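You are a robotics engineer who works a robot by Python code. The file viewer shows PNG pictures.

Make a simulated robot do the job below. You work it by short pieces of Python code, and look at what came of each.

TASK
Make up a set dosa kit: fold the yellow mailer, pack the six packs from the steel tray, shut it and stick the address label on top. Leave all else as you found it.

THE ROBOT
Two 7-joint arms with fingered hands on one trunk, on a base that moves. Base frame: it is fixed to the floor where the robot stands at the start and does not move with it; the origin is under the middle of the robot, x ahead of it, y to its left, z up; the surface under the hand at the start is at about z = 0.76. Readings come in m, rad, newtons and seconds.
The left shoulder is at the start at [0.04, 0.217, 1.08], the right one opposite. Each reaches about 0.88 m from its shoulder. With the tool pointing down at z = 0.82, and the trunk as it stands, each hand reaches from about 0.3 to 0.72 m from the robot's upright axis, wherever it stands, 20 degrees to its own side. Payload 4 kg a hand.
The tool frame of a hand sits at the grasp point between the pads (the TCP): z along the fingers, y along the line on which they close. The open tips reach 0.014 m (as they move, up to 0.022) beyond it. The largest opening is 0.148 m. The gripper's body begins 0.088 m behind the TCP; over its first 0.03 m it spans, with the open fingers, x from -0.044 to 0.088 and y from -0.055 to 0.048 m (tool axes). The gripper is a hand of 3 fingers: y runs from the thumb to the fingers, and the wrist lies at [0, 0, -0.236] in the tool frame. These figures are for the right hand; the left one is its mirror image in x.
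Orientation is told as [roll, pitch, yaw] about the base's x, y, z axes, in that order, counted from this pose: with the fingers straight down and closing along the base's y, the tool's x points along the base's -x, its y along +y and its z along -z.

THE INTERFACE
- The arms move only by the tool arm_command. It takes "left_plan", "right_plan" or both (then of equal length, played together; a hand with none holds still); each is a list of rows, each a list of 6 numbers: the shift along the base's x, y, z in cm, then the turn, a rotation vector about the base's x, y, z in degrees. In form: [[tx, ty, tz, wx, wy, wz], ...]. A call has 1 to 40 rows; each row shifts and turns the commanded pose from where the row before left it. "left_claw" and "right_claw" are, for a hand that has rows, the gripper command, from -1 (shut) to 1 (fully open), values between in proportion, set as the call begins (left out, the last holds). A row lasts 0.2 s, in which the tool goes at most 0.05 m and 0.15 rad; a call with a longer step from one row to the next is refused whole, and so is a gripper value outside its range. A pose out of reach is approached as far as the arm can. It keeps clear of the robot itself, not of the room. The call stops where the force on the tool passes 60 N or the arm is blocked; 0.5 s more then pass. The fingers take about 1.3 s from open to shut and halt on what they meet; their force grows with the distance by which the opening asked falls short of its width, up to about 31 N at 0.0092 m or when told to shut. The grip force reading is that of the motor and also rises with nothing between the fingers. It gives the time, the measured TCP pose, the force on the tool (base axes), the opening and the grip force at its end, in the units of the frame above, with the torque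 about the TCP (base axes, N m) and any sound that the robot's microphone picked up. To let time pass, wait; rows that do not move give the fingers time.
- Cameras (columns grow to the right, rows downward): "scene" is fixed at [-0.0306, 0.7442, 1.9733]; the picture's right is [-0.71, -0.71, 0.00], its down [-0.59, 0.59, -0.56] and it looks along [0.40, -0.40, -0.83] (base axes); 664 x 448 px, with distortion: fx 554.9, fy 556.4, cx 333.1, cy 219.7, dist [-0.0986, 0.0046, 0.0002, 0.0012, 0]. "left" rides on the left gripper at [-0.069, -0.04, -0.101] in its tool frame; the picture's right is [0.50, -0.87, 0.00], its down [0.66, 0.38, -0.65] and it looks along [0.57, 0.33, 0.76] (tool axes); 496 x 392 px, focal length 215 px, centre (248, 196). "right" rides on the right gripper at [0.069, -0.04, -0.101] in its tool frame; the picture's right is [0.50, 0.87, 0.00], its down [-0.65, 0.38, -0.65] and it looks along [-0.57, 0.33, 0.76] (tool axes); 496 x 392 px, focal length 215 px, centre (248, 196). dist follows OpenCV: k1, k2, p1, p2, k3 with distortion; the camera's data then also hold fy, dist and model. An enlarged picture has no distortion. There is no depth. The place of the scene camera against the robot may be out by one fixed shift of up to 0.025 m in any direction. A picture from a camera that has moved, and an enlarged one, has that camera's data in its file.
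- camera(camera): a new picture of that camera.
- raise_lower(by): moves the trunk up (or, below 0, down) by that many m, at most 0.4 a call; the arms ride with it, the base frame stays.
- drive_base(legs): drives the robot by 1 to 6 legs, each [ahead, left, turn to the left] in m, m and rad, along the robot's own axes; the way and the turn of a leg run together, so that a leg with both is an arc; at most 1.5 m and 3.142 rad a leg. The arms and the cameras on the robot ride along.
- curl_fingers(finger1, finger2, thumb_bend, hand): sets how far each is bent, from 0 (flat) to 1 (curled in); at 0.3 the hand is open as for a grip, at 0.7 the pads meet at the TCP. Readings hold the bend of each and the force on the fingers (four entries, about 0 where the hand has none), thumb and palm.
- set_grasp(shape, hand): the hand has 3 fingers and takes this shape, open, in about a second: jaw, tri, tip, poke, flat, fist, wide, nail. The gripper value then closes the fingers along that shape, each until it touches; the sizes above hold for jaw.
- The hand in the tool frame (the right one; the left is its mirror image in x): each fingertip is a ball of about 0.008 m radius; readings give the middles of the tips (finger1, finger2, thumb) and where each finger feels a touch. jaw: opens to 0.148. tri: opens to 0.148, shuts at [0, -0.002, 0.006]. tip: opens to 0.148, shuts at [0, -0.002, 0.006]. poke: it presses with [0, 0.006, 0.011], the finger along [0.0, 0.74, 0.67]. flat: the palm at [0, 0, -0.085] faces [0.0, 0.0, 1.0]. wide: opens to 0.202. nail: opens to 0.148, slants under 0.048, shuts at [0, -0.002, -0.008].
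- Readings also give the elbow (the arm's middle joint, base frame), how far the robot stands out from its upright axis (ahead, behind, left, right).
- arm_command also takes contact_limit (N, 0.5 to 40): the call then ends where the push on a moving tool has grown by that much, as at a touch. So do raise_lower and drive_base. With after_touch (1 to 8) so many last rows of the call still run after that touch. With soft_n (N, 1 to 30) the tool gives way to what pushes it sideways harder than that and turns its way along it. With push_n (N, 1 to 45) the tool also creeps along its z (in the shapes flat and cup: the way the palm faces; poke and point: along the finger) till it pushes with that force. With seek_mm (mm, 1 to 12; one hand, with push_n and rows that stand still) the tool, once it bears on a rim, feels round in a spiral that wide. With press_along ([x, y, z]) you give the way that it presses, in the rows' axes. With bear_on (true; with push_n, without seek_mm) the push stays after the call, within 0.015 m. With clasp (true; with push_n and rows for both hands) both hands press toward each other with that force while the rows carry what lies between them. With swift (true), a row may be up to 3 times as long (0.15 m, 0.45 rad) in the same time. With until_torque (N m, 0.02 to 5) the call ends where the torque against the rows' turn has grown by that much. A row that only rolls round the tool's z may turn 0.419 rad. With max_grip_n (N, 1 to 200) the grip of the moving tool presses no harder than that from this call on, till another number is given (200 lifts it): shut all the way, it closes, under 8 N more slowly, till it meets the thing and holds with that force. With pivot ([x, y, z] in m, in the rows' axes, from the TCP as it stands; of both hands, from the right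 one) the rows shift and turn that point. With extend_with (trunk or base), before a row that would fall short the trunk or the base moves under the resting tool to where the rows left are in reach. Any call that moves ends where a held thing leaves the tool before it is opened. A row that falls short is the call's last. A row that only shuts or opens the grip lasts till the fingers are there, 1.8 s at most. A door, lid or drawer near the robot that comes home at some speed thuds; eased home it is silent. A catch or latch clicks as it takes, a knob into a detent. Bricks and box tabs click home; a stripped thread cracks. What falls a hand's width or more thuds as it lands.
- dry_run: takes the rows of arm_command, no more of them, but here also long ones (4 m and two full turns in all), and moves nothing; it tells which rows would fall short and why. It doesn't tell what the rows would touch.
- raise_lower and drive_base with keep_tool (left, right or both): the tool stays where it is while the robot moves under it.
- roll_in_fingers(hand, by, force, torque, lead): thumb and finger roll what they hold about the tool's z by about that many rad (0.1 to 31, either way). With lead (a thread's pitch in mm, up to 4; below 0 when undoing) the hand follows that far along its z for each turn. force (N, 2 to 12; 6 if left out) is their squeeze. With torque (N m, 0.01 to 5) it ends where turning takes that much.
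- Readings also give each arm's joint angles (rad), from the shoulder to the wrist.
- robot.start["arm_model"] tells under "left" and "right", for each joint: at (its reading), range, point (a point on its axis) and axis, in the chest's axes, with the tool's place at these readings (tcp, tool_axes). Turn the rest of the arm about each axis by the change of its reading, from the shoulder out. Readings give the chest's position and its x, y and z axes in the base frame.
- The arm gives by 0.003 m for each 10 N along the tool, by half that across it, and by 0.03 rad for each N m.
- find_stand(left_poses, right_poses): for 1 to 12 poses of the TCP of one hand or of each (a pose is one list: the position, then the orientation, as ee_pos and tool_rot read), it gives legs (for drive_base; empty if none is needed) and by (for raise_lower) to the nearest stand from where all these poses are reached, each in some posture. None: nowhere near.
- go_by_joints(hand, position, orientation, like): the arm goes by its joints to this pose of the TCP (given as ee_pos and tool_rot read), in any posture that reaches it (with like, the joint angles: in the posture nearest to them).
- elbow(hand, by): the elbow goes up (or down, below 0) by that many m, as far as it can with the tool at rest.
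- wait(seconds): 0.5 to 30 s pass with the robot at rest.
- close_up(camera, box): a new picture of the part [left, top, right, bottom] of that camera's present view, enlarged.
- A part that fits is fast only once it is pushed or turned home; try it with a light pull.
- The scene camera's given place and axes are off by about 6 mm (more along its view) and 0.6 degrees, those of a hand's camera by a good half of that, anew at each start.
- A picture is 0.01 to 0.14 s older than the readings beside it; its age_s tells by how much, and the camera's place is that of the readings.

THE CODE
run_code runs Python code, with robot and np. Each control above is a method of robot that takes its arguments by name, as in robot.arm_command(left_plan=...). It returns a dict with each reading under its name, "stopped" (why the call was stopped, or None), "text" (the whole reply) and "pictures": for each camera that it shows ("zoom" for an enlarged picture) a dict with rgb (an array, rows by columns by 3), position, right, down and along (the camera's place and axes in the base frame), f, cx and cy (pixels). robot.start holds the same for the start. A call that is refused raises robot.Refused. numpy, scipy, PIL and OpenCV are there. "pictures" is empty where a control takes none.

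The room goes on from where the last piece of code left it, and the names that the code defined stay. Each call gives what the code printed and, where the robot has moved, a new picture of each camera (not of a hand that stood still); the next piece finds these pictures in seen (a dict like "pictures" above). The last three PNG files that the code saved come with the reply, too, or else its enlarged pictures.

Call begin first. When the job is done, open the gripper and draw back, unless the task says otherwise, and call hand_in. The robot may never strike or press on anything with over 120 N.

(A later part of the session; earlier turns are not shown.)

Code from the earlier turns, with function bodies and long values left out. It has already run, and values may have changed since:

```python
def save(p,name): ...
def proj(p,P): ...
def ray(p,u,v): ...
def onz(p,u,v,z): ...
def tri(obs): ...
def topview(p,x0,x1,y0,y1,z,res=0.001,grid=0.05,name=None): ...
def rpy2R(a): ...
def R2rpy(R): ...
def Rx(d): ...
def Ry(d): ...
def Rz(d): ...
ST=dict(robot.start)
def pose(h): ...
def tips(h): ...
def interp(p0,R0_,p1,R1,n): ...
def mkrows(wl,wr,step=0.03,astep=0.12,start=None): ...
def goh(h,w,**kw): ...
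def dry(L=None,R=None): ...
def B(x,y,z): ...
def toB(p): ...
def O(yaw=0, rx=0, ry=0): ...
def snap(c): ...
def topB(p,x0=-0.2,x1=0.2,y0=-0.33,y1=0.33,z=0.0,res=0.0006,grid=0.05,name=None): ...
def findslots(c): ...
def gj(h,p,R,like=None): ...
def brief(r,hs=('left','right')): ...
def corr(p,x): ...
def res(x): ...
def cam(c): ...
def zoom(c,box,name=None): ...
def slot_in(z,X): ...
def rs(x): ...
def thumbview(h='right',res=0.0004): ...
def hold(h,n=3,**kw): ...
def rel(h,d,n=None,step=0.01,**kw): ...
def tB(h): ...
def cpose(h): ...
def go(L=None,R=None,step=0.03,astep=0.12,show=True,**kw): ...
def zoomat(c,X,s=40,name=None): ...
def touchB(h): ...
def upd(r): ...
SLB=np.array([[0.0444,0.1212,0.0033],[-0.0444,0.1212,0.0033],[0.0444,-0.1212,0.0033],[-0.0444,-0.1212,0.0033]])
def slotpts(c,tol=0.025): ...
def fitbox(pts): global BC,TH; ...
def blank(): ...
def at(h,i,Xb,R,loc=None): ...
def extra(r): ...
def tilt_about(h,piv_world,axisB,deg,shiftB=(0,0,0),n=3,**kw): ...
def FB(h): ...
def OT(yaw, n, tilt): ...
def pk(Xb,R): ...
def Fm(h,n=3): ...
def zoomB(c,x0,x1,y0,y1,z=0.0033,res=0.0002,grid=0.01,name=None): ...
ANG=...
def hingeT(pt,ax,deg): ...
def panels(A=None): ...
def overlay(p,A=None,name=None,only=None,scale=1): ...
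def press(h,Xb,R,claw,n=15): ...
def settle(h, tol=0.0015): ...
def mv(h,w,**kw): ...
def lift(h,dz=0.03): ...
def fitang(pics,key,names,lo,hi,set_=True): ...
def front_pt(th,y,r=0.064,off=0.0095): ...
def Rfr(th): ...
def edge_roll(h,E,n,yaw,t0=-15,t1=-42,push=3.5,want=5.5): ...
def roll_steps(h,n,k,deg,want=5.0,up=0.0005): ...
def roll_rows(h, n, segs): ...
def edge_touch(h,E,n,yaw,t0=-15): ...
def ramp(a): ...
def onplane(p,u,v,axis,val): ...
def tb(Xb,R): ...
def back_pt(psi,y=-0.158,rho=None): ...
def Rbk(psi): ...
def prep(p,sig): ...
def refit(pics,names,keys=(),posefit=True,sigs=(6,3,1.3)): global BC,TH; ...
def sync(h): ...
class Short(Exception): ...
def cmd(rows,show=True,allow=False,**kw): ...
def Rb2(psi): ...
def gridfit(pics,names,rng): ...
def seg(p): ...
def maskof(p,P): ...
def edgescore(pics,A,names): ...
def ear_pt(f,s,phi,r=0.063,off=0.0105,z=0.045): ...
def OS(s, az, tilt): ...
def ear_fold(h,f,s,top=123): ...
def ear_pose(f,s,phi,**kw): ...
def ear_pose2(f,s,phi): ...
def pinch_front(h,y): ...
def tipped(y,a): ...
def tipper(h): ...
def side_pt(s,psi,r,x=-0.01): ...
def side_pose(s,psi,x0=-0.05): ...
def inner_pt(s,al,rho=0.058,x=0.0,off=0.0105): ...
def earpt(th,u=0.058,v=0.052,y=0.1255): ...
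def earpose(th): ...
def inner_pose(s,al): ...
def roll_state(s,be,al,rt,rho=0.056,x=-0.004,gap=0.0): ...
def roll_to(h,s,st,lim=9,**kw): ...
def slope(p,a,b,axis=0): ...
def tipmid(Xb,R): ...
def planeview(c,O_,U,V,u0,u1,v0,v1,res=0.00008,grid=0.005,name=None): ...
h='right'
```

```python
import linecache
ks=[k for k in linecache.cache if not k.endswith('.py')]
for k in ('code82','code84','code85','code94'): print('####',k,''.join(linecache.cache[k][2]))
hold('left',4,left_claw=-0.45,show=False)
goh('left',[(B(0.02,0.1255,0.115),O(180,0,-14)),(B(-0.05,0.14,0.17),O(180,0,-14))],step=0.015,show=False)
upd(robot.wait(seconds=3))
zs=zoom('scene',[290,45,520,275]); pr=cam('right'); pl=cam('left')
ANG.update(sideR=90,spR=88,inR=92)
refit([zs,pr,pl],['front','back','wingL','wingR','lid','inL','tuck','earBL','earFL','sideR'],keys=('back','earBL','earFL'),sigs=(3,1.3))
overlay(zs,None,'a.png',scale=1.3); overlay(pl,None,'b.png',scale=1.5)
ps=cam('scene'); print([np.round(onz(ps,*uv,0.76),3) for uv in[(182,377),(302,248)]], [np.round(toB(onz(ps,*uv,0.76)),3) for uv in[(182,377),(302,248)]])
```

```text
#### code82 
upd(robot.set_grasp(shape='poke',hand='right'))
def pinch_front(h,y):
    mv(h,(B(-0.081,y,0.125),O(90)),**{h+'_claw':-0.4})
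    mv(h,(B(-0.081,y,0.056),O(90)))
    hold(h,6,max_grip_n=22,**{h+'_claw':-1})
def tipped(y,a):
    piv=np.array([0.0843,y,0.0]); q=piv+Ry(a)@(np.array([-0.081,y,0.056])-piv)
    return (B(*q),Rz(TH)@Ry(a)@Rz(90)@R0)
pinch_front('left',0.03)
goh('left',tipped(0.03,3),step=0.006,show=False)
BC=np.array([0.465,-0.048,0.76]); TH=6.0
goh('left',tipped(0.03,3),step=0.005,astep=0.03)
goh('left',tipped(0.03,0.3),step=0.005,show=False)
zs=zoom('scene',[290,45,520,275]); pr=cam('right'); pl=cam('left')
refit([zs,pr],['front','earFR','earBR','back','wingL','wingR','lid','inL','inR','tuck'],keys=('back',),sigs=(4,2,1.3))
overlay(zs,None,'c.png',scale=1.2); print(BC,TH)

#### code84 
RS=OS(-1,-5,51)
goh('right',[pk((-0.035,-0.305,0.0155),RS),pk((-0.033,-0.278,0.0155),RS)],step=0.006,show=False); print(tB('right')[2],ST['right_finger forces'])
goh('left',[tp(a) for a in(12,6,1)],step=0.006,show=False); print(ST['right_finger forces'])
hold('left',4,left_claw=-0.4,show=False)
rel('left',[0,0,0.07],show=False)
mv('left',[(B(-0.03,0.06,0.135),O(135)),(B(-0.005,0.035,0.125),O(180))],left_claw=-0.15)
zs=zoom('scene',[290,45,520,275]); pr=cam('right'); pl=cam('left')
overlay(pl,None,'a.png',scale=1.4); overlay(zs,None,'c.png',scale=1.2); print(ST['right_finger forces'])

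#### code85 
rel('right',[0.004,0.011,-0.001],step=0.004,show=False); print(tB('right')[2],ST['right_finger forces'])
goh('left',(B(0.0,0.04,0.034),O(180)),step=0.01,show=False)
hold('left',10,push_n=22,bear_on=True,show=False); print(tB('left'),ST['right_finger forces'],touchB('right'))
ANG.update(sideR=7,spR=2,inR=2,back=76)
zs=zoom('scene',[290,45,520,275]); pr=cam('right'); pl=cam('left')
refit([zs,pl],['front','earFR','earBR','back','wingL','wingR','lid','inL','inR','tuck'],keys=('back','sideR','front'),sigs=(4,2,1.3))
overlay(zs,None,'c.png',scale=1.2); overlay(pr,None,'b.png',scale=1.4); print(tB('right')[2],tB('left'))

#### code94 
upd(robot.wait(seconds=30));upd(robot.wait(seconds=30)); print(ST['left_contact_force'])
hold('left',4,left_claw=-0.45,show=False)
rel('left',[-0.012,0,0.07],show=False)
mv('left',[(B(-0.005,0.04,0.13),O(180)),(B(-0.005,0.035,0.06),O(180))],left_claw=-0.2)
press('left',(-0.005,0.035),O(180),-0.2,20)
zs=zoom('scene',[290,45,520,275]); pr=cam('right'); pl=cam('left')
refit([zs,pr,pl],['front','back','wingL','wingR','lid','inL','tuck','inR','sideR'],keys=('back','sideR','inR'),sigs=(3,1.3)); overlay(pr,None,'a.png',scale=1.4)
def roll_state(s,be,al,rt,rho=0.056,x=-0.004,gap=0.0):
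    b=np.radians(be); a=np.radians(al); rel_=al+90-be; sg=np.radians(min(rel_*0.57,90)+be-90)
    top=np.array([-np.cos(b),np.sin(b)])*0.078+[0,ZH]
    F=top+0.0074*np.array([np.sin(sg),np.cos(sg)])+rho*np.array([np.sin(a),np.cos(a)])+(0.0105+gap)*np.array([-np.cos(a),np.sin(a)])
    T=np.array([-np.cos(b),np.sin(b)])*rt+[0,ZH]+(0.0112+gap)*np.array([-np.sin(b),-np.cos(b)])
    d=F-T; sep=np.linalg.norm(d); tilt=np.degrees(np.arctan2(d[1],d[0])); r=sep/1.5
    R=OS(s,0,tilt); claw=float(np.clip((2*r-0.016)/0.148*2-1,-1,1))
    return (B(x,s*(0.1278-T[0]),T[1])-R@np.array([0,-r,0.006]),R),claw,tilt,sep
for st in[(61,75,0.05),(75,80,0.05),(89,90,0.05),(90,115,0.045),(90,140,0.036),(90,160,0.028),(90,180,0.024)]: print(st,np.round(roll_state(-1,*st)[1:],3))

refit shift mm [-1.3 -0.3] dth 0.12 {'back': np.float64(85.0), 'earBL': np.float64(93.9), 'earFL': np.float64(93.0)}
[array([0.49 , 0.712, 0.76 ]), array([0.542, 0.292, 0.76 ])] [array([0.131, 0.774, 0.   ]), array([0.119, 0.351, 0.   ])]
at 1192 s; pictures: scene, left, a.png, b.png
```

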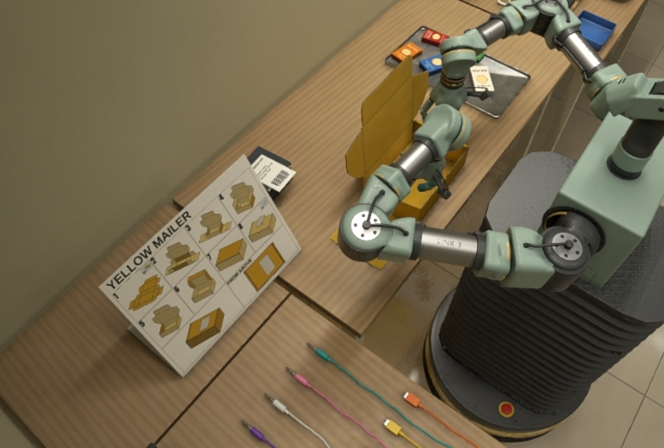

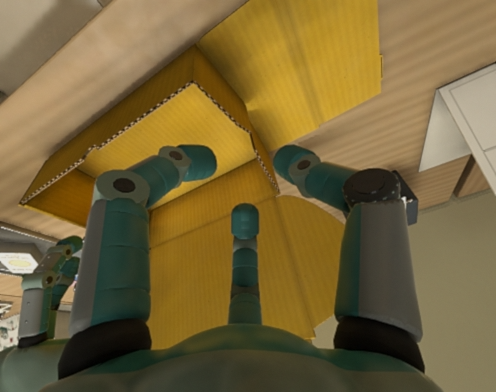

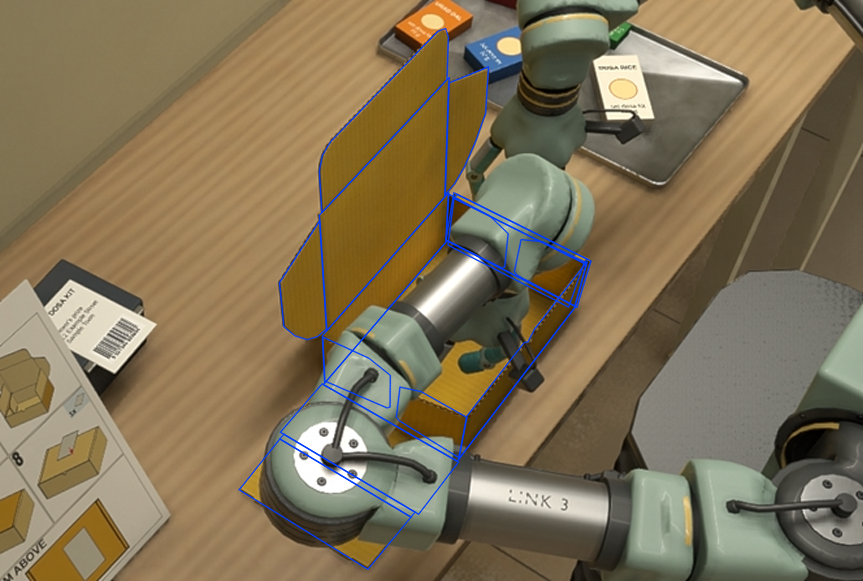

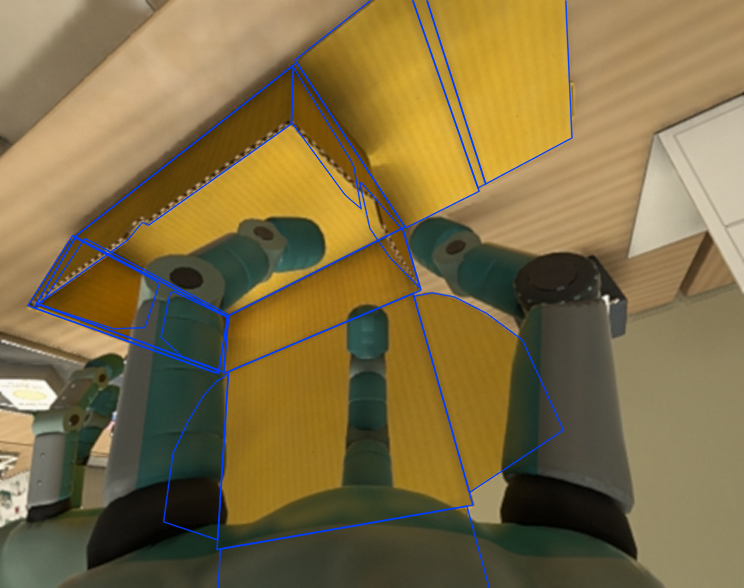

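```python
W=[(B(-0.07,0.24,0.17),OS(1,-5,15)),pk((-0.045,0.33,0.10),OS(1,-5,40))]
print(dry(L=W+[pk((-0.04,0.315,0.03),OS(1,-5,45)),pk((-0.033,0.27,0.0155),OS(1,-5,51))]+[side_pose(1,p) for p in(15,30,46,64,90,101)]))
upd(robot.set_grasp(shape='poke',hand='left'))
mv('left',W); print(toB(ST['left_elbow']),ST['left_joint angles'],tB('left'))
```

```text
every row is in reach
left fingertips at the last pose, as now bent (base frame): [[0.428, 0.018, 0.905], [0.475, 0.026, 0.905], [0.449, 0.036, 0.865]]
None
[-0.3227  0.5884  0.2794] [0.972, 1.388, -0.97, 1.873, -1.492, 1.491, 1.614] [[-0.0641  0.3478  0.1327]
 [-0.0296  0.3503  0.1337]
 [-0.0446  0.3315  0.0964]]
at 1198 s; pictures: scene, left
```

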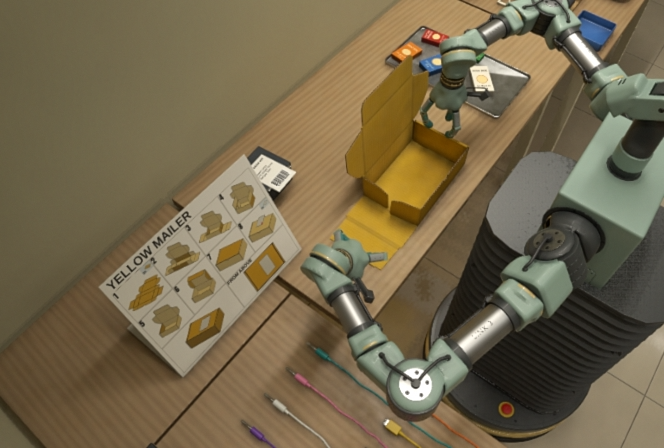

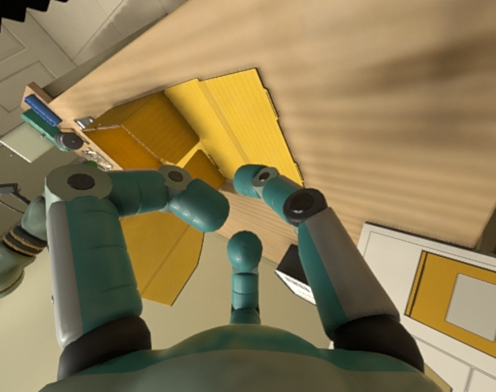

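```python
mv('right',[(B(-0.04,-0.08,0.135),O(45))],right_claw=-0.4)
pinch_front('right',-0.03); print(tB('right').tolist(),FB('right'),ST['right_finger forces'])
mv('left',pk((-0.04,0.318,0.03),OS(1,-5,45)))
tp=tipper('right')
goh('right',[tp(a) for a in(6,12,18)],step=0.006,show=False); print(FB('right'),toB(ST['left_elbow']))
pl=cam('left'); save(pl,'a.png')
zs=zoom('scene',[290,45,520,275],'b.png')
```

```text
t=1211.0 stop=None
 r B=[-0.0803 -0.0295  0.0557] rpy=[-0.1 -0.1 89.9] F=[-0.2 -1.3  0.2] T=[0.03, -0.02, 0.01] w=0.0040 gf=22.3 ff=[0.0, 0.0, 0.0, 0.0, 20.9, 0.0]
[[-0.0847, -0.035, 0.0518], [-0.0842, -0.0239, 0.0502], [-0.0712, -0.0296, 0.0508]] [-0.1985 -1.2848  0.2   ] [0.0, 0.0, 0.0, 0.0, 20.9, 0.0]
[ 0.5777 -0.1904  1.2   ] [-0.3173  0.5794  0.2512]
at 1215 s; pictures: scene, right, left, a.png, b.png
```

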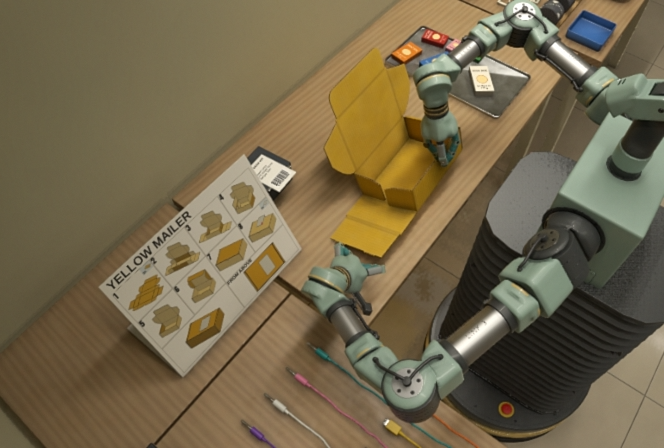

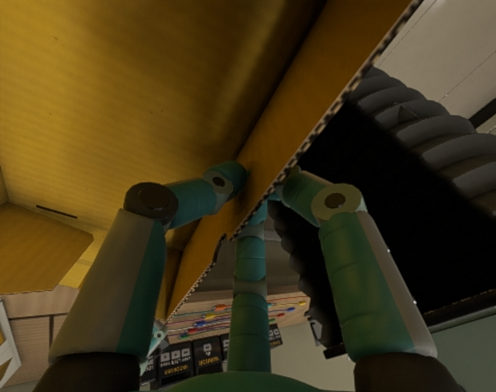

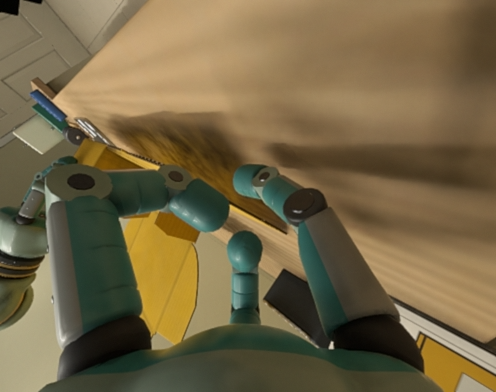

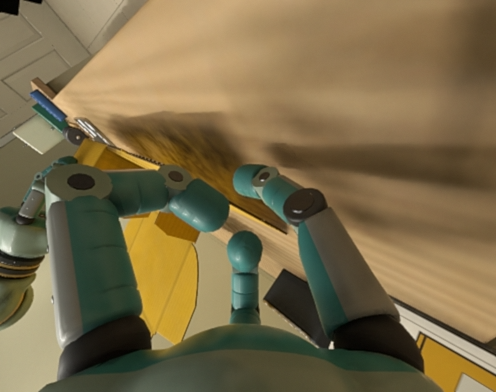

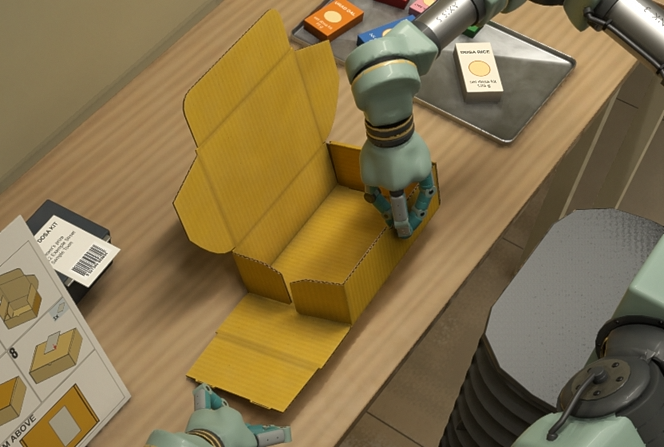

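```python
RS=OS(1,-5,51)
goh('left',[pk((-0.035,0.305,0.0155),RS),pk((-0.033,0.275,0.0155),RS)],step=0.006,show=False); print(tB('left')[2],ST['left_finger forces'])
goh('right',[tp(a) for a in(12,6,1)],step=0.006,show=False); print(ST['left_finger forces'])
hold('right',4,right_claw=-0.4,show=False)
rel('right',[0,0,0.07],show=False)
mv('right',[(B(-0.03,-0.05,0.135),O(45)),(B(-0.005,-0.035,0.125),O(0))],right_claw=-0.2)
zs=zoom('scene',[290,45,520,275]); pr=cam('right'); pl=cam('left')
ANG.update(sideL=7,spL=2,inL=2)
refit([zs,pr],['front','back','wingL','wingR','lid','inL','tuck','earBL','earFL','sideR'],keys=('back','sideL'),sigs=(3,1.3))
overlay(pr,None,'a.png',scale=1.4); overlay(zs,None,'c.png',scale=1.2); print(ST['left_finger forces'],tB('left')[2])
```

```text
[-0.0323  0.2787  0.0104] [5.0, 0.0, 0.0, 0.0, 3.4, 0.1]
[0.6, 0.0, 0.0, 0.0, 3.9, 0.0]
refit shift mm [  7.8 -12.4] dth 0.44 {'back': np.float64(72.2), 'sideL': np.float64(14.5)}
[0.4, 0.0, 0.0, 0.0, 4.1, 0.0] [-0.0384  0.2877  0.0101]
at 1228 s; pictures: scene, right, left, a.png, c.png
```

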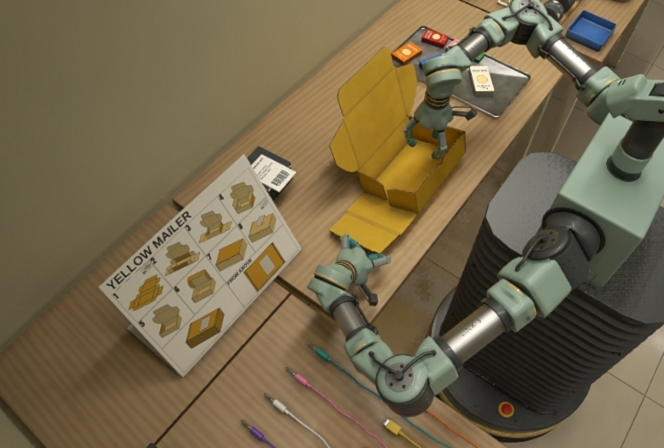

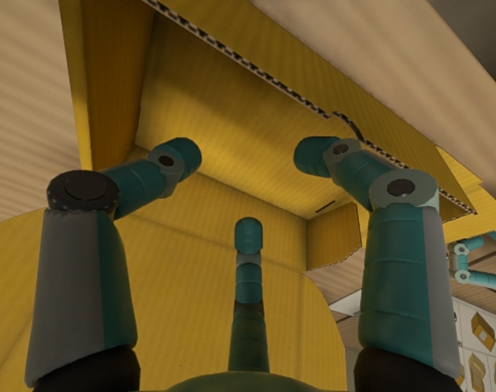

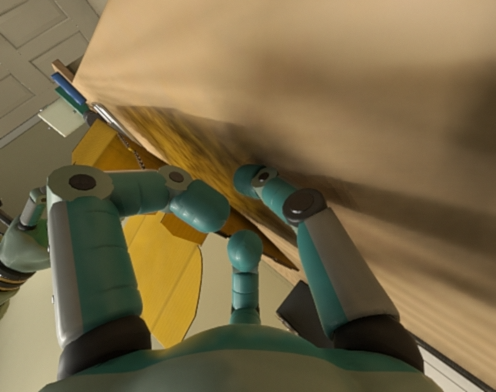

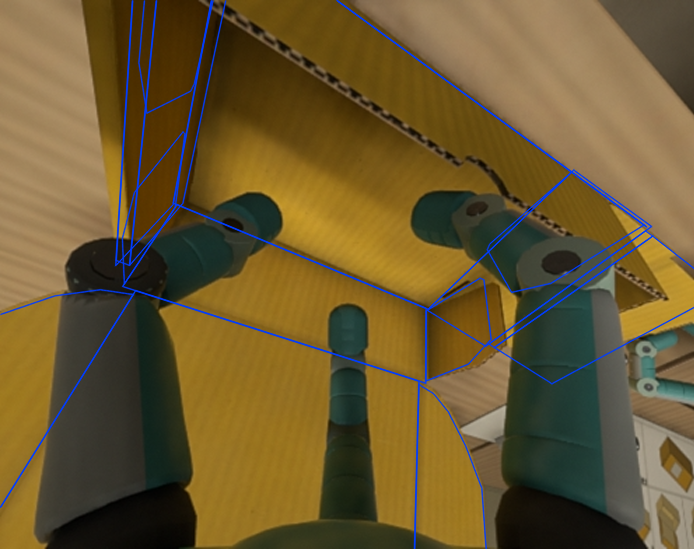

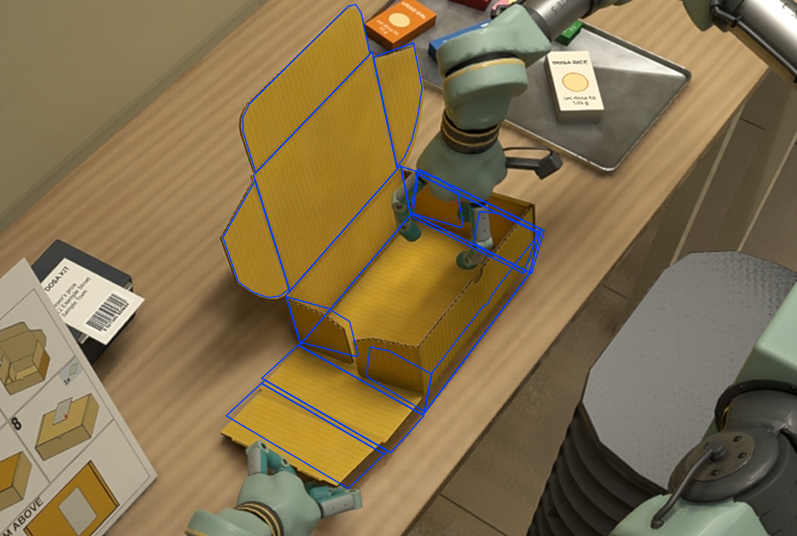

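```python
BC=np.array([0.4795,-0.0724,0.76])+Rz(8.66)@np.array([-0.0013,-0.0003,0]); TH=8.78; ANG.update(back=85,sideL=0)
print(tB('left'),touchB('left'),FB('left'),toB(pose('left')[0]),toB(cpose('left')[0]))
zoom('scene',[315,215,405,290],'a.png'); zoom('left',[120,120,330,300],'b.png'); zoom('right',[400,170,496,300],'c.png');
```

```text
[[-0.0511  0.2984  0.0422]
 [-0.0177  0.2991  0.0427]
 [-0.0327  0.2749  0.0101]] [array([-0.0653,  0.2785,  0.0525]), None, array([-0.0347,  0.2968, -0.001 ])] [-0.8131  0.6315  4.3   ] [-0.0335  0.2799  0.0145] [-0.0335  0.2809  0.0164]
at 1228 s; pictures: a.png, b.png, c.png
```

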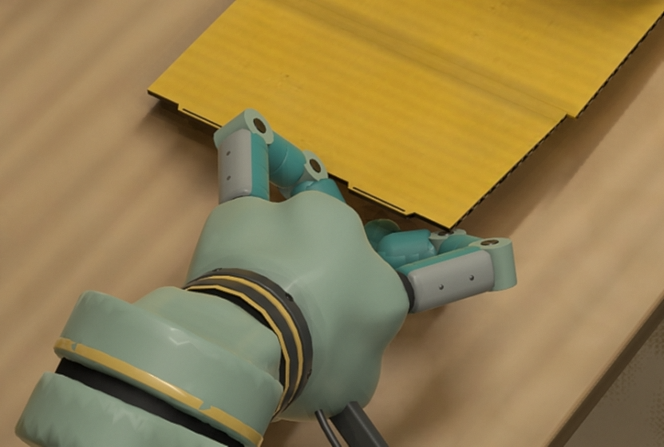

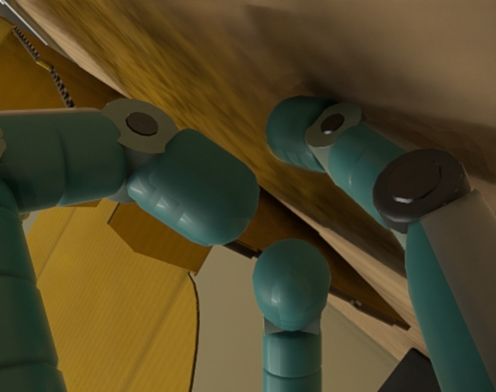

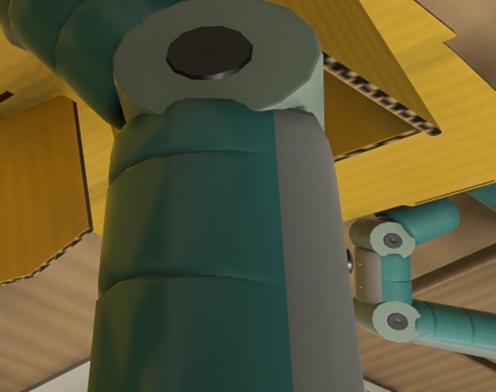

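```python
goh('left',pk((-0.033,0.273,0.0185),RS),step=0.003,show=False); print(ST['left_finger forces'],tB('left')[2])
mv('right',(B(0.012,-0.035,0.125),O(0)),right_claw=-0.4)
for z in (0.08,0.06,0.045,0.034):
    goh('right',(B(0.012,-0.035,z),O(0)),step=0.008,show=False); print(z,np.round(FB('right'),1),ST['right_finger forces'],ST['left_finger forces'])
rel('right',[0,0,-0.022],step=0.002,contact_limit=5,show=False); print(tB('right').tolist(),FB('right'),ST['left_finger forces'])
zs=zoom('scene',[290,45,520,275]); overlay(zs,None,'c.png',scale=1.2);
```

```text
[0.4, 0.0, 0.1, 0.0, 0.6, 0.1] [-0.0337  0.2739  0.0104]
0.08 [-0.   0.4  0.1] [0.1, 0.1, 0.0, 0.0, 0.0, 0.0] [0.3, 0.0, 0.1, 0.0, 0.0, 0.0]
0.06 [ 0.  -0.4  0.7] [0.0, 0.0, 0.1, 0.0, 0.0, 0.0] [0.3, 0.0, 0.0, 0.0, 0.0, 0.1]
0.045 [-0.5 -0.1  0.3] [0.0, 0.1, 0.0, 0.1, 0.1, 0.1] [0.3, 0.0, 0.0, 0.1, 0.1, 0.0]
0.034 [ 0.7 -0.4 -0.4] [0.2, 0.2, 0.1, 0.0, 0.0, 0.0] [0.5, 0.1, 0.0, 0.1, 0.0, 0.0]
[[-0.0135, -0.0164, 0.012], [0.0367, -0.0167, 0.0124], [0.0104, -0.0622, 0.0119]] [ 0.1061 -0.6235  2.5   ] [0.0, 0.1, 0.1, 0.2, 0.4, 0.1]
at 1239 s; pictures: scene, right, c.png
```

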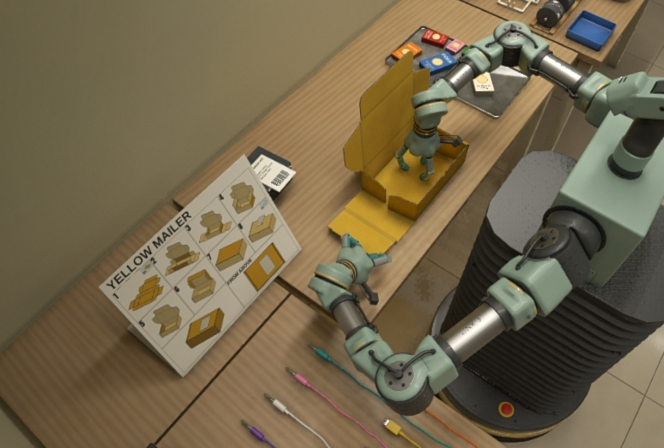

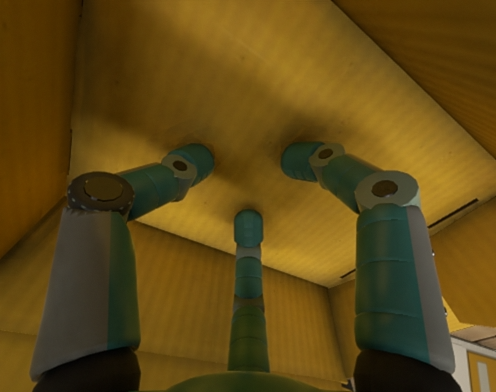

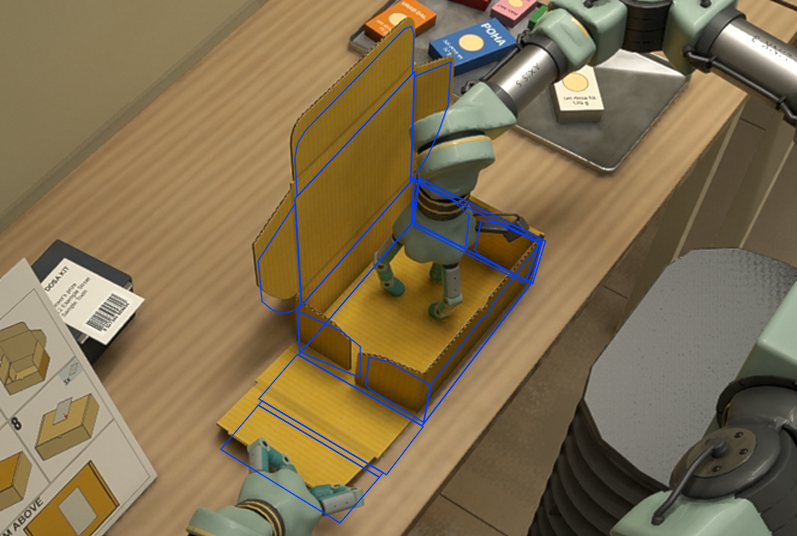

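```python
hold('right',8,push_n=20,bear_on=True,show=False); print(tB('right').tolist(),FB('right'),ST['left_finger forces'],touchB('left'))
zs=zoom('scene',[290,45,520,275]); pr=cam('right'); pl=cam('left')
ANG.update(sideL=12,spL=3,inL=3)
refit([zs,pr],['front','back','wingL','wingR','lid','inL','tuck','earBL','earFL','sideR','floor'],keys=('back','sideL'),sigs=(5,3,1.3))
pts=slotpts('right'); print([(i,np.round(toB(m)-SLB[i],4)) for i,m in pts], BC,TH)
overlay(pr,None,'a.png',scale=1.4); overlay(zs,None,'c.png',scale=1.2); overlay(pl,None,'b.png',scale=1.4); print(ST['left_finger forces'],tB('left'))
```

```text
[[-0.0149, -0.0162, 0.0128], [0.0366, -0.0166, 0.012], [0.0102, -0.0622, 0.0113]] [-1.0051 -2.5768 18.9   ] [0.0, 0.0, 0.0, 0.0, 0.3, 0.0] [None, None, array([-0.0327,  0.2717,  0.0213])]
refit shift mm [11.  -7.5] dth -1.66 {'back': np.float64(85.2), 'sideL': np.float64(5.5)}
[] [ 0.4902 -0.0786  0.76  ] 7.116478846633857
[0.0, 0.0, 0.0, 0.0, 0.3, 0.0] [[-0.0712  0.3019  0.0449]
 [-0.0375  0.3046  0.0463]
 [-0.0524  0.2786  0.0136]]
at 1241 s; pictures: scene, a.png, c.png, b.png
```

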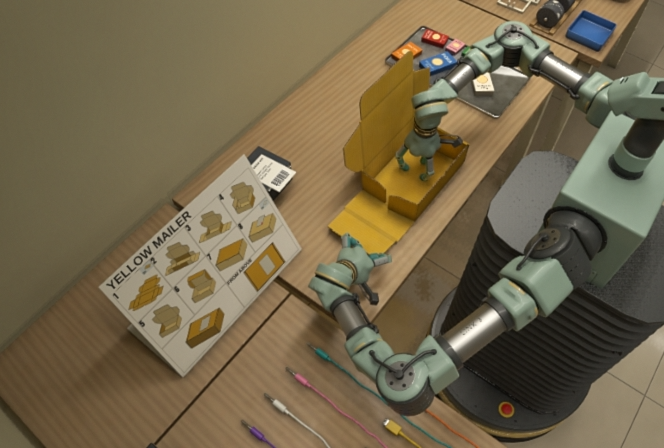

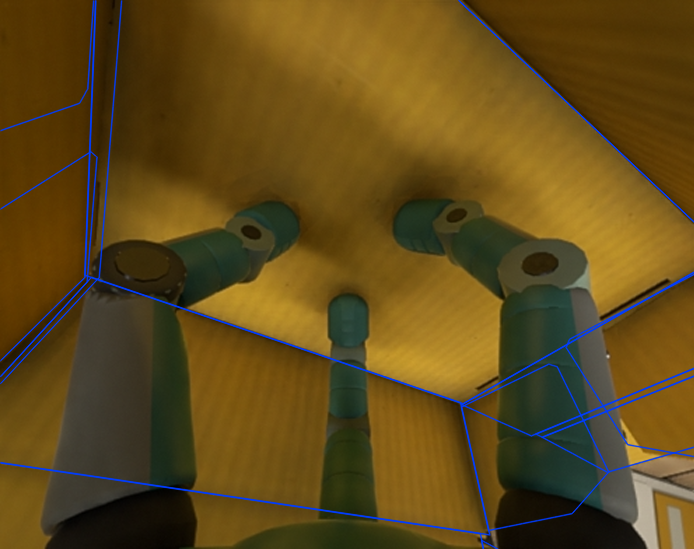

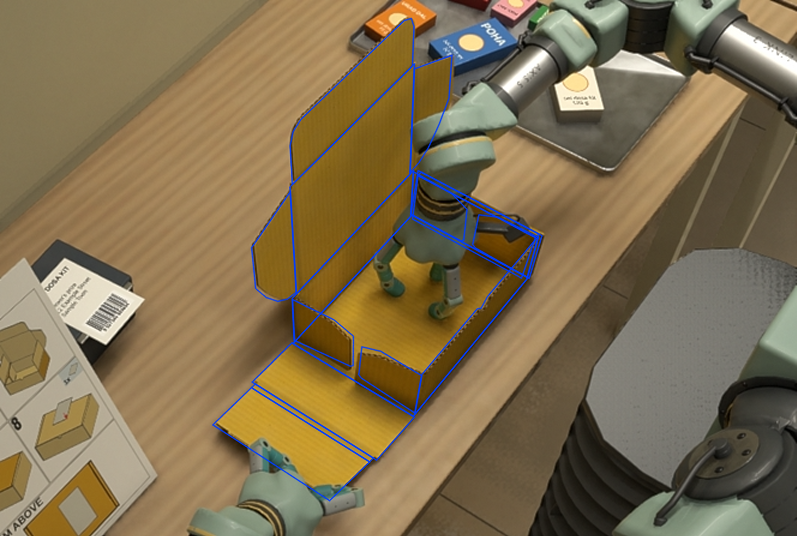

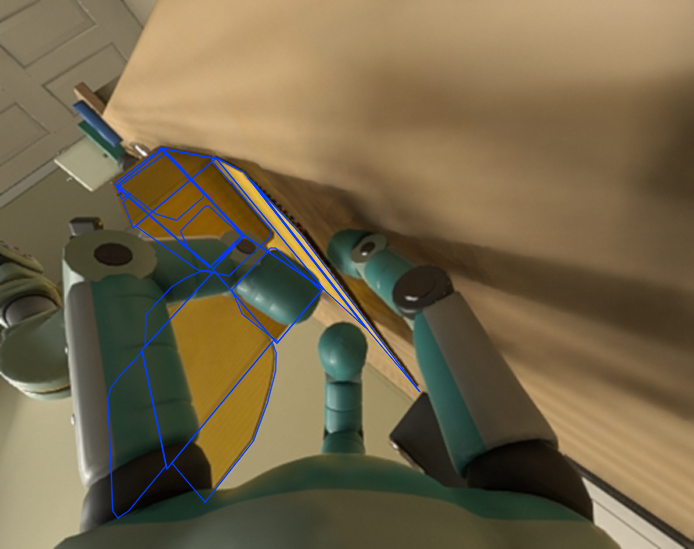

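```python
sync('left')
for ps in[(9,15,22,30,38,46),(55,64,73,82),(90,96,101)]:
    goh('left',[side_pose(1,p) for p in ps],step=0.008,show=False); print(ps[-1],tB('left')[2],touchB('left'),ST['left_finger forces'],np.round(FB('right'),1),toB(ST['left_elbow']))
    assert max(ST['left_finger forces'])<5
ANG.update(sideL=88,spL=14,inL=12)
zs=zoom('scene',[290,60,510,275]); pr=cam('right'); pl=cam('left')
overlay(zs,None,'c.png',scale=1.2);
```

```text
46 [-0.0106  0.2205  0.0966] [None, None, array([-0.0112,  0.2149,  0.0998])] [0.0, 0.0, 0.1, 0.0, 1.2, 0.0] [-0.9 -3.8 20.7] [-0.2783  0.5374  0.2053]
82 [-0.0097  0.1449  0.1315] [None, None, array([-0.0111,  0.1358,  0.1296])] [0.0, 0.1, 0.0, 0.1, 0.9, 0.1] [-0.4 -3.3 20.6] [-0.2502  0.5186  0.1995]
101 [-0.0117  0.1038  0.1328] [None, None, array([-0.0137,  0.0936,  0.1319])] [0.1, 0.1, 0.0, 0.1, 2.3, 0.0] [-0.3 -2.2 18.9] [-0.2288  0.5063  0.1936]
at 1252 s; pictures: scene, left, c.png
```

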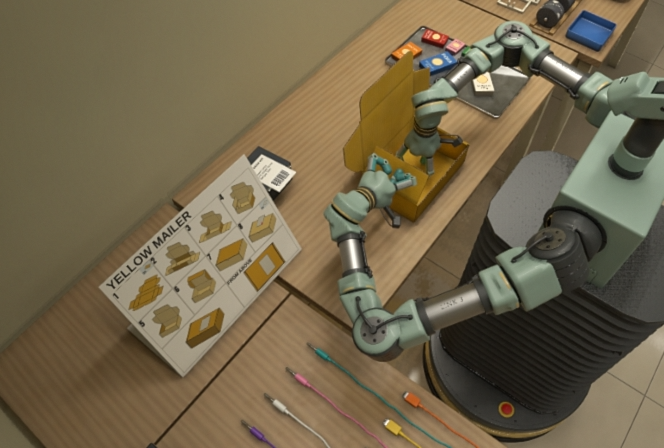

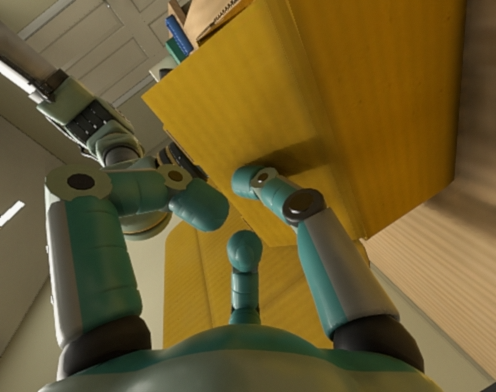

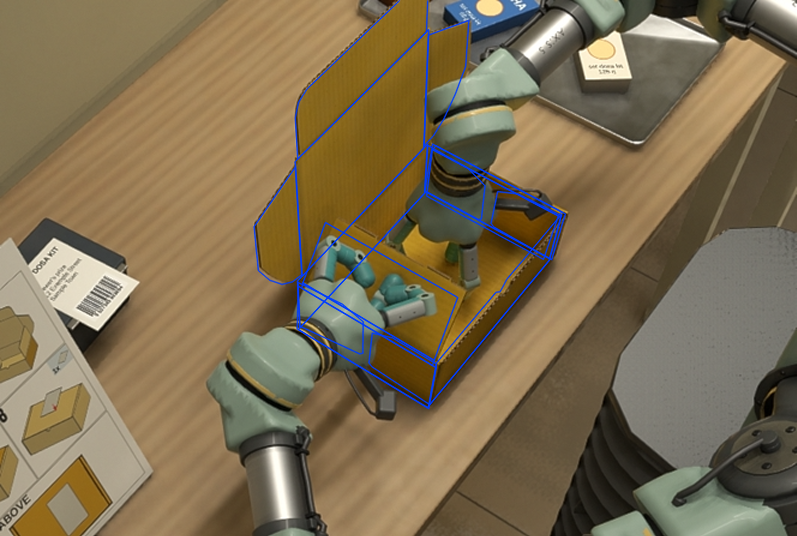

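```python
for ps in[(45,55,65,75),(85,92),(99,),(106,),(113,),(120,)]:
    goh('left',[inner_pose(1,p) for p in ps],step=0.007,show=False); print(ps[-1],tB('left')[2],touchB('left'),ST['left_finger forces'],np.round(FB('left'),1),np.round(FB('right'),1))
    if max(ST['left_finger forces'])>7: break
zs=zoom('scene',[320,90,490,250],'c.png'); zoomat('right',B(0.0,0.11,0.05),80,'b.png');
```

```text
75 [-0.0087  0.0733  0.1066] [None, None, array([-0.0093,  0.0699,  0.0998])] [0.1, 0.1, 0.0, 0.0, 2.2, 0.1] [1.3 0.3 1.6] [-0.4 -1.3 19.8]
92 [-0.0071  0.0668  0.0894] [None, None, array([-0.0063,  0.0675,  0.0817])] [0.0, 0.0, 0.1, 0.0, 2.1, 0.0] [-0.1  0.1  2. ] [ 0.1 -1.6 20. ]
99 [-0.0089  0.0658  0.083 ] [None, None, array([-0.009 ,  0.067 ,  0.0763])] [0.1, 0.0, 0.0, 0.0, 2.1, 0.0] [-0.4  0.3  2.4] [ 0.2 -2.2 19.3]
106 [-0.0081  0.0658  0.0774] [None, None, array([-0.0082,  0.0689,  0.0698])] [0.0, 0.0, 0.0, 0.0, 2.1, 0.1] [-0.2 -1.   2.6] [-0.6 -3.3 18.9]
113 [-0.008   0.0659  0.0701] [None, None, array([-0.0078,  0.0687,  0.0634])] [0.1, 0.0, 0.1, 0.0, 1.5, 0.0] [-0.7  0.1  1.8] [ 0.  -1.3 18.9]
120 [-0.0097  0.0684  0.0641] [None, None, array([-0.0088,  0.0722,  0.0586])] [0.0, 0.0, 0.0, 0.0, 2.3, 0.0] [ 0.  -0.7  1.8] [ 0.6 -0.7 19. ]
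at 1260 s; pictures: scene, left, c.png, b.png
```

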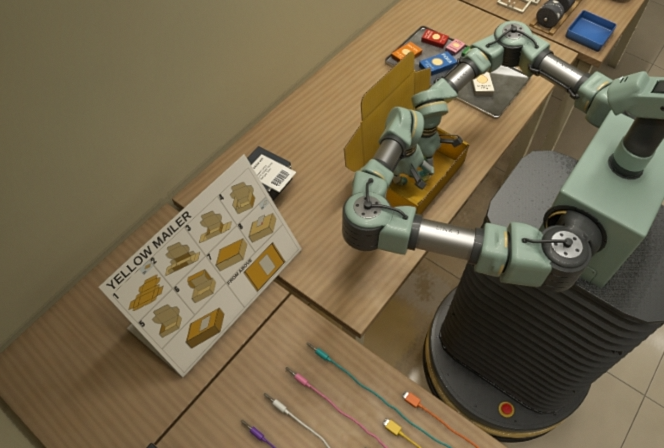

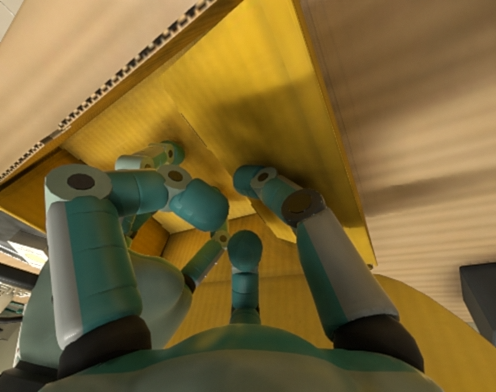

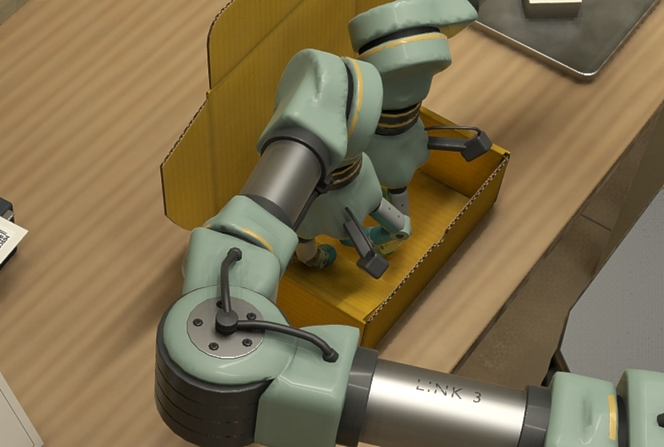

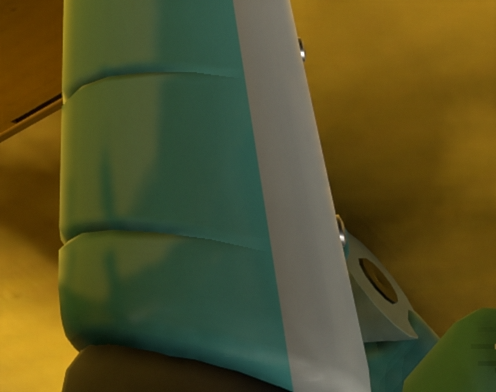

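```python
upd(robot.wait(seconds=20))
for p in (112,100,88,76,64,52,40):
    goh('left',inner_pose(1,p),step=0.007,show=False); print(p,ST['left_finger forces'][4])
    if ST['left_finger forces'][4]<0.15: break
rel('left',[0,0.02,0.04],show=False)
mv('left',(B(-0.04,0.2,0.2),O(180,-25,0)))
upd(robot.set_grasp(shape='jaw',hand='left'))
zs=zoom('scene',[300,110,460,260]); pr=cam('right'); pl=cam('left')
gridfit([zs,pl],['sideL','spL','inL'],dict(sideL=range(56,93,4),spL=range(30,65,10),inL=range(10,70,6)))
refit([zs,pl],['sideL','spL','inL'],keys=('sideL','spL','inL'),sigs=(2,1.3),posefit=False)
overlay(zs,None,'a.png',scale=1.2); overlay(pl,None,'b.png',scale=1.4);
```

```text
112 1.4
100 0.4
88 0.1
[(-4722, (72, 60, 28)), (-4853, (72, 60, 22)), (-4855, (72, 50, 40))]
refit shift mm None dth 0.00 {'sideL': np.float64(71.3), 'spL': np.float64(85.0), 'inL': np.float64(0.4)}
at 1293 s; pictures: scene, left, a.png, b.png
```

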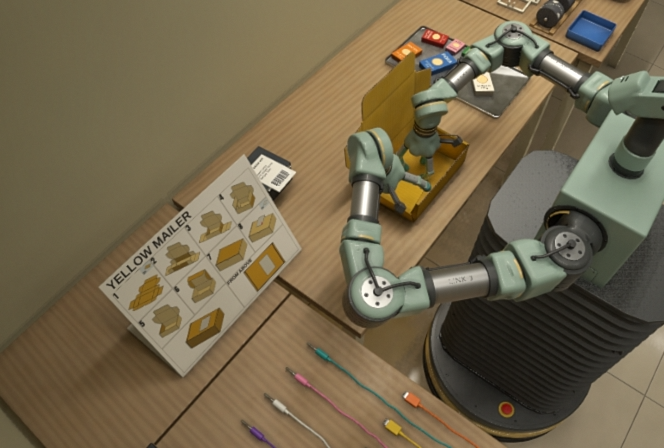

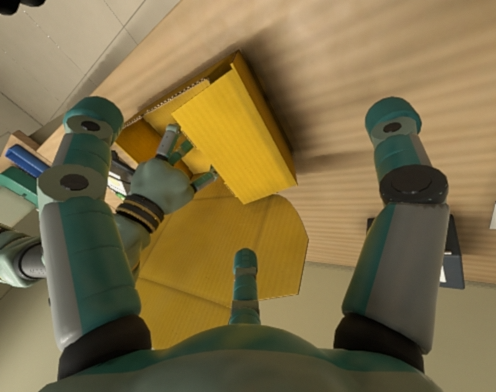

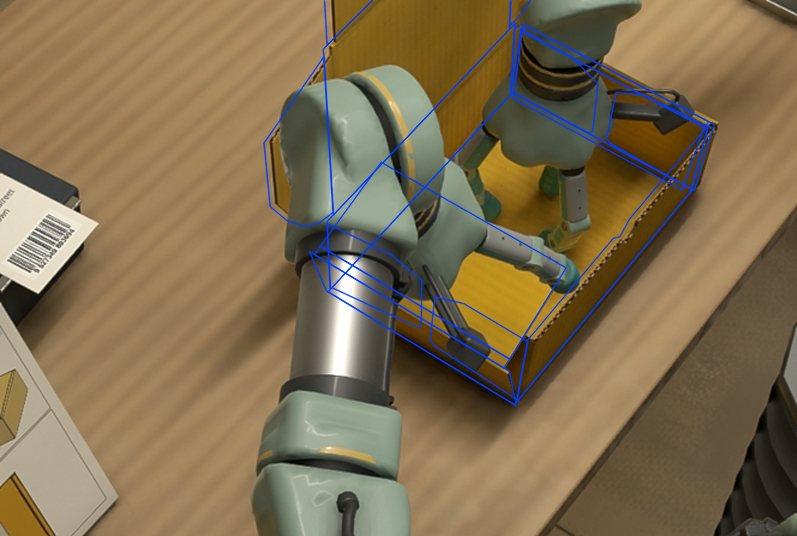

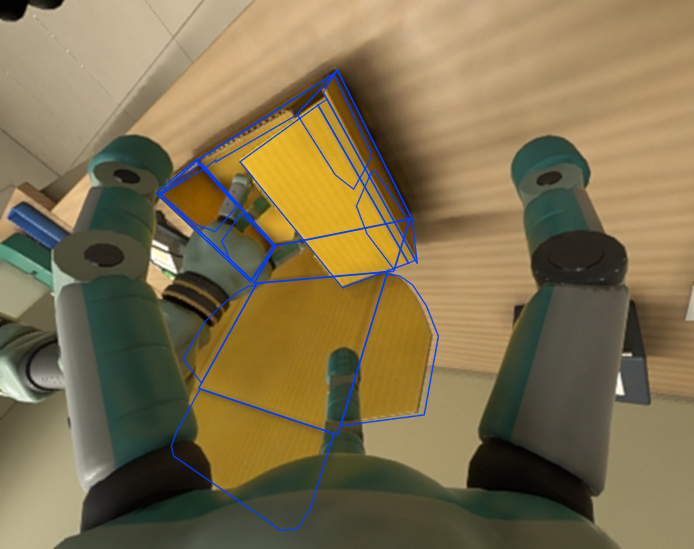

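```python
ANG.update(spL=45,inL=42)
refit([zs,pl],['sideL','spL','inL','lid','wingL','back','tuck'],keys=('sideL','inL','back'),sigs=(2,1.3),posefit=False)
al0=ANG['spL']+ANG['inL']+ANG['sideL']-90; be0=ANG['sideL']; print(be0,al0)
P,c,t,sep=roll_state(1,be0,al0,0.05,gap=0.007,x=-0.01); print(c,t,sep)
mv('left',(P[0]-P[1][:,2]*0.06,P[1]),left_claw=c,max_grip_n=15)
mv('left',P,step=0.01); print(tB('left'),ST['left_finger forces'])
for st in[(be0+2,al0+2,0.05),(81,78,0.05),(88,86,0.05),(89,95,0.05),(89.5,104,0.048),(90,115,0.045)]:
    if not roll_to('left',1,st,x=-0.008): break
zs=zoom('scene',[300,110,460,260],'a.png')
```

```text
refit shift mm None dth 0.00 {'sideL': np.float64(72.0), 'inL': np.float64(42.4), 'back': np.float64(86.9)}
71.98909120458305 69.41209660020553
0.49576225797034046 51.750818975993795 0.0950148053173539
[[-0.0647  0.1014  0.1169]
 [ 0.0439  0.1023  0.1163]
 [-0.0102  0.1594  0.0423]] [0.0, 0.0, 0.0, 0.0, 0.1, 0.1]
(np.float64(73.98909120458305), np.float64(71.41209660020553), 0.05) [-0.4 -0.3  0. ] [0.0, 0.0, 0.0, 0.0, 0.0, 0.0] 0.0959 
(81, 78, 0.05) [-0.2  0.6  1.2] [0.0, 0.1, 0.1, 0.1, 0.6, 0.1] 0.0976 
(88, 86, 0.05) [0.6 0.4 0.4] [0.5, 0.2, 0.0, 0.0, 0.4, 0.0] 0.0978 
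(89, 95, 0.05) [ 0.1  2.7 -0.3] [0.1, 0.5, 0.1, 0.0, 3.6, 0.1] 0.0729 
(89.5, 104, 0.048) [0.9 0.5 1. ] [0.7, 0.0, 0.0, 0.1, 0.0, 0.0] 0.0917 
(90, 115, 0.045) [-1.1  3.1  2.3] [0.3, 0.8, 0.0, 0.0, 3.1, 0.1] 0.0676
at 1308 s; pictures: scene, left, a.png
```

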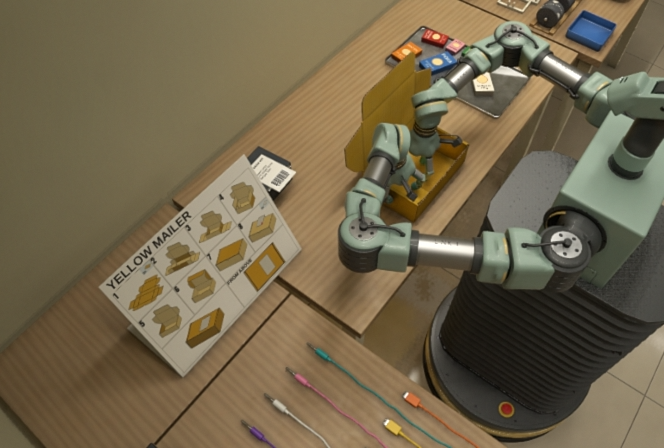

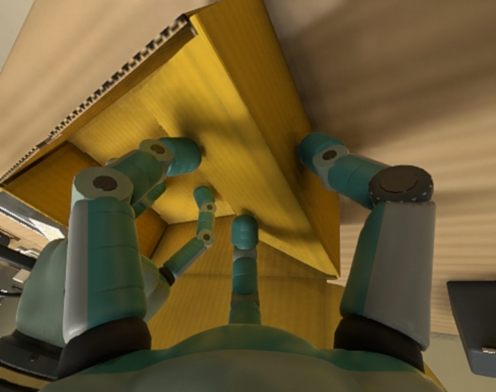

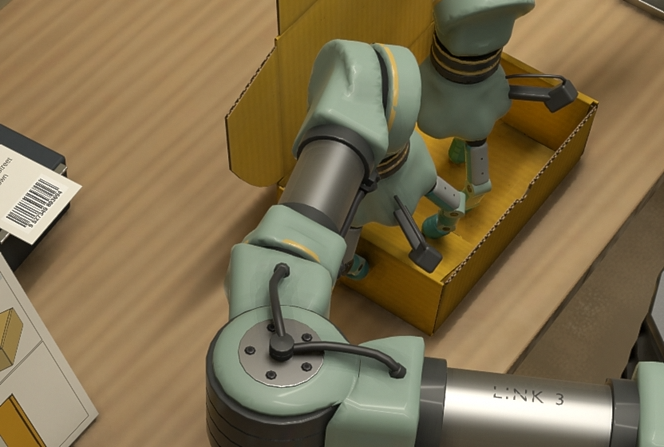

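```python
print(tB('left'))
for st in[(90,125,0.042),(90,135,0.038),(90,145,0.034),(90,155,0.031),(90,163,0.029),(90,170,0.028)]:
    ok=roll_to('left',1,st,lim=12,rho=0.052); hold('left',2,show=False); print('   ',tB('left').tolist(),ST['left_finger forces'])
    if not ok: break
zoomat('right',B(-0.0444,0.121,0.01),40,'c.png'); zoomat('left',B(-0.08,0.123,0.078),60,'b.png');
```

```text
[[-0.041   0.0725  0.0672]
 [ 0.0251  0.0731  0.0675]
 [-0.008   0.1335  0.048 ]]
(90, 125, 0.042) [ 0.5 -0.8  1.8] [0.2, 1.6, 0.1, 0.1, 0.1, 0.1] 0.0769 
    [[-0.0456, 0.0711, 0.0613], [0.0352, 0.0693, 0.0598], [-0.005, 0.1363, 0.0418]] [0.0, 1.8, 0.0, 0.0, 0.1, 0.0]
(90, 135, 0.038) [ 0.1 -0.9  1.5] [0.4, 1.2, 0.0, 0.0, 0.1, 0.1] 0.0723 
    [[-0.0397, 0.0745, 0.0508], [0.0344, 0.0744, 0.0507], [-0.0041, 0.1355, 0.0378]] [0.9, 1.3, 0.0, 0.1, 0.0, 0.0]
(90, 145, 0.034) [0.8 2.1 3.2] [0.9, 1.0, 0.0, 0.0, 3.2, 0.1] 0.0503 
    [[-0.0323, 0.0826, 0.0408], [0.0244, 0.0822, 0.042], [-0.0054, 0.1345, 0.0328]] [0.7, 1.1, 0.0, 0.0, 0.2, 0.0]
(90, 155, 0.031) [-0.4  0.2  3.7] [0.9, 0.9, 0.0, 0.1, 1.9, 0.0] 0.0408 
    [[-0.0282, 0.0902, 0.0359], [0.0186, 0.0908, 0.036], [-0.0055, 0.1342, 0.0322]] [0.9, 0.9, 0.0, 0.0, 0.8, 0.1]
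(90, 163, 0.029) [ 0.1 -1.8  2.2] [0.8, 1.7, 0.0, 0.2, 0.0, 0.0] 0.0417 
  >> stopped in row 1 (left hand): the held thing left the tool; the commanded pose is now the measured one 
Traceback (most recent call last):
  File "code143", line 3, in <module>
    ok=roll_to('left',1,st,lim=12,rho=0.052); hold('left',2,show=False); print('   ',tB('left').tolist(),ST['left_finger forces'])
                                              ~~~~^^^^^^^^^^^^^^^^^^^^^
  File "code17", line 2, in hold
    def hold(h,n=3,**kw): return cmd({h:[[0]*6]*n},**kw)
                                 ~~~^^^^^^^^^^^^^^^^^^^^
  File "code61", line 10, in cmd
    raise Short(str(s)+' '+extra(r))
Short: stopped in row 1 (left hand): the held thing left the tool; the commanded pose is now the measured one
at 1321 s; pictures: scene, left
```

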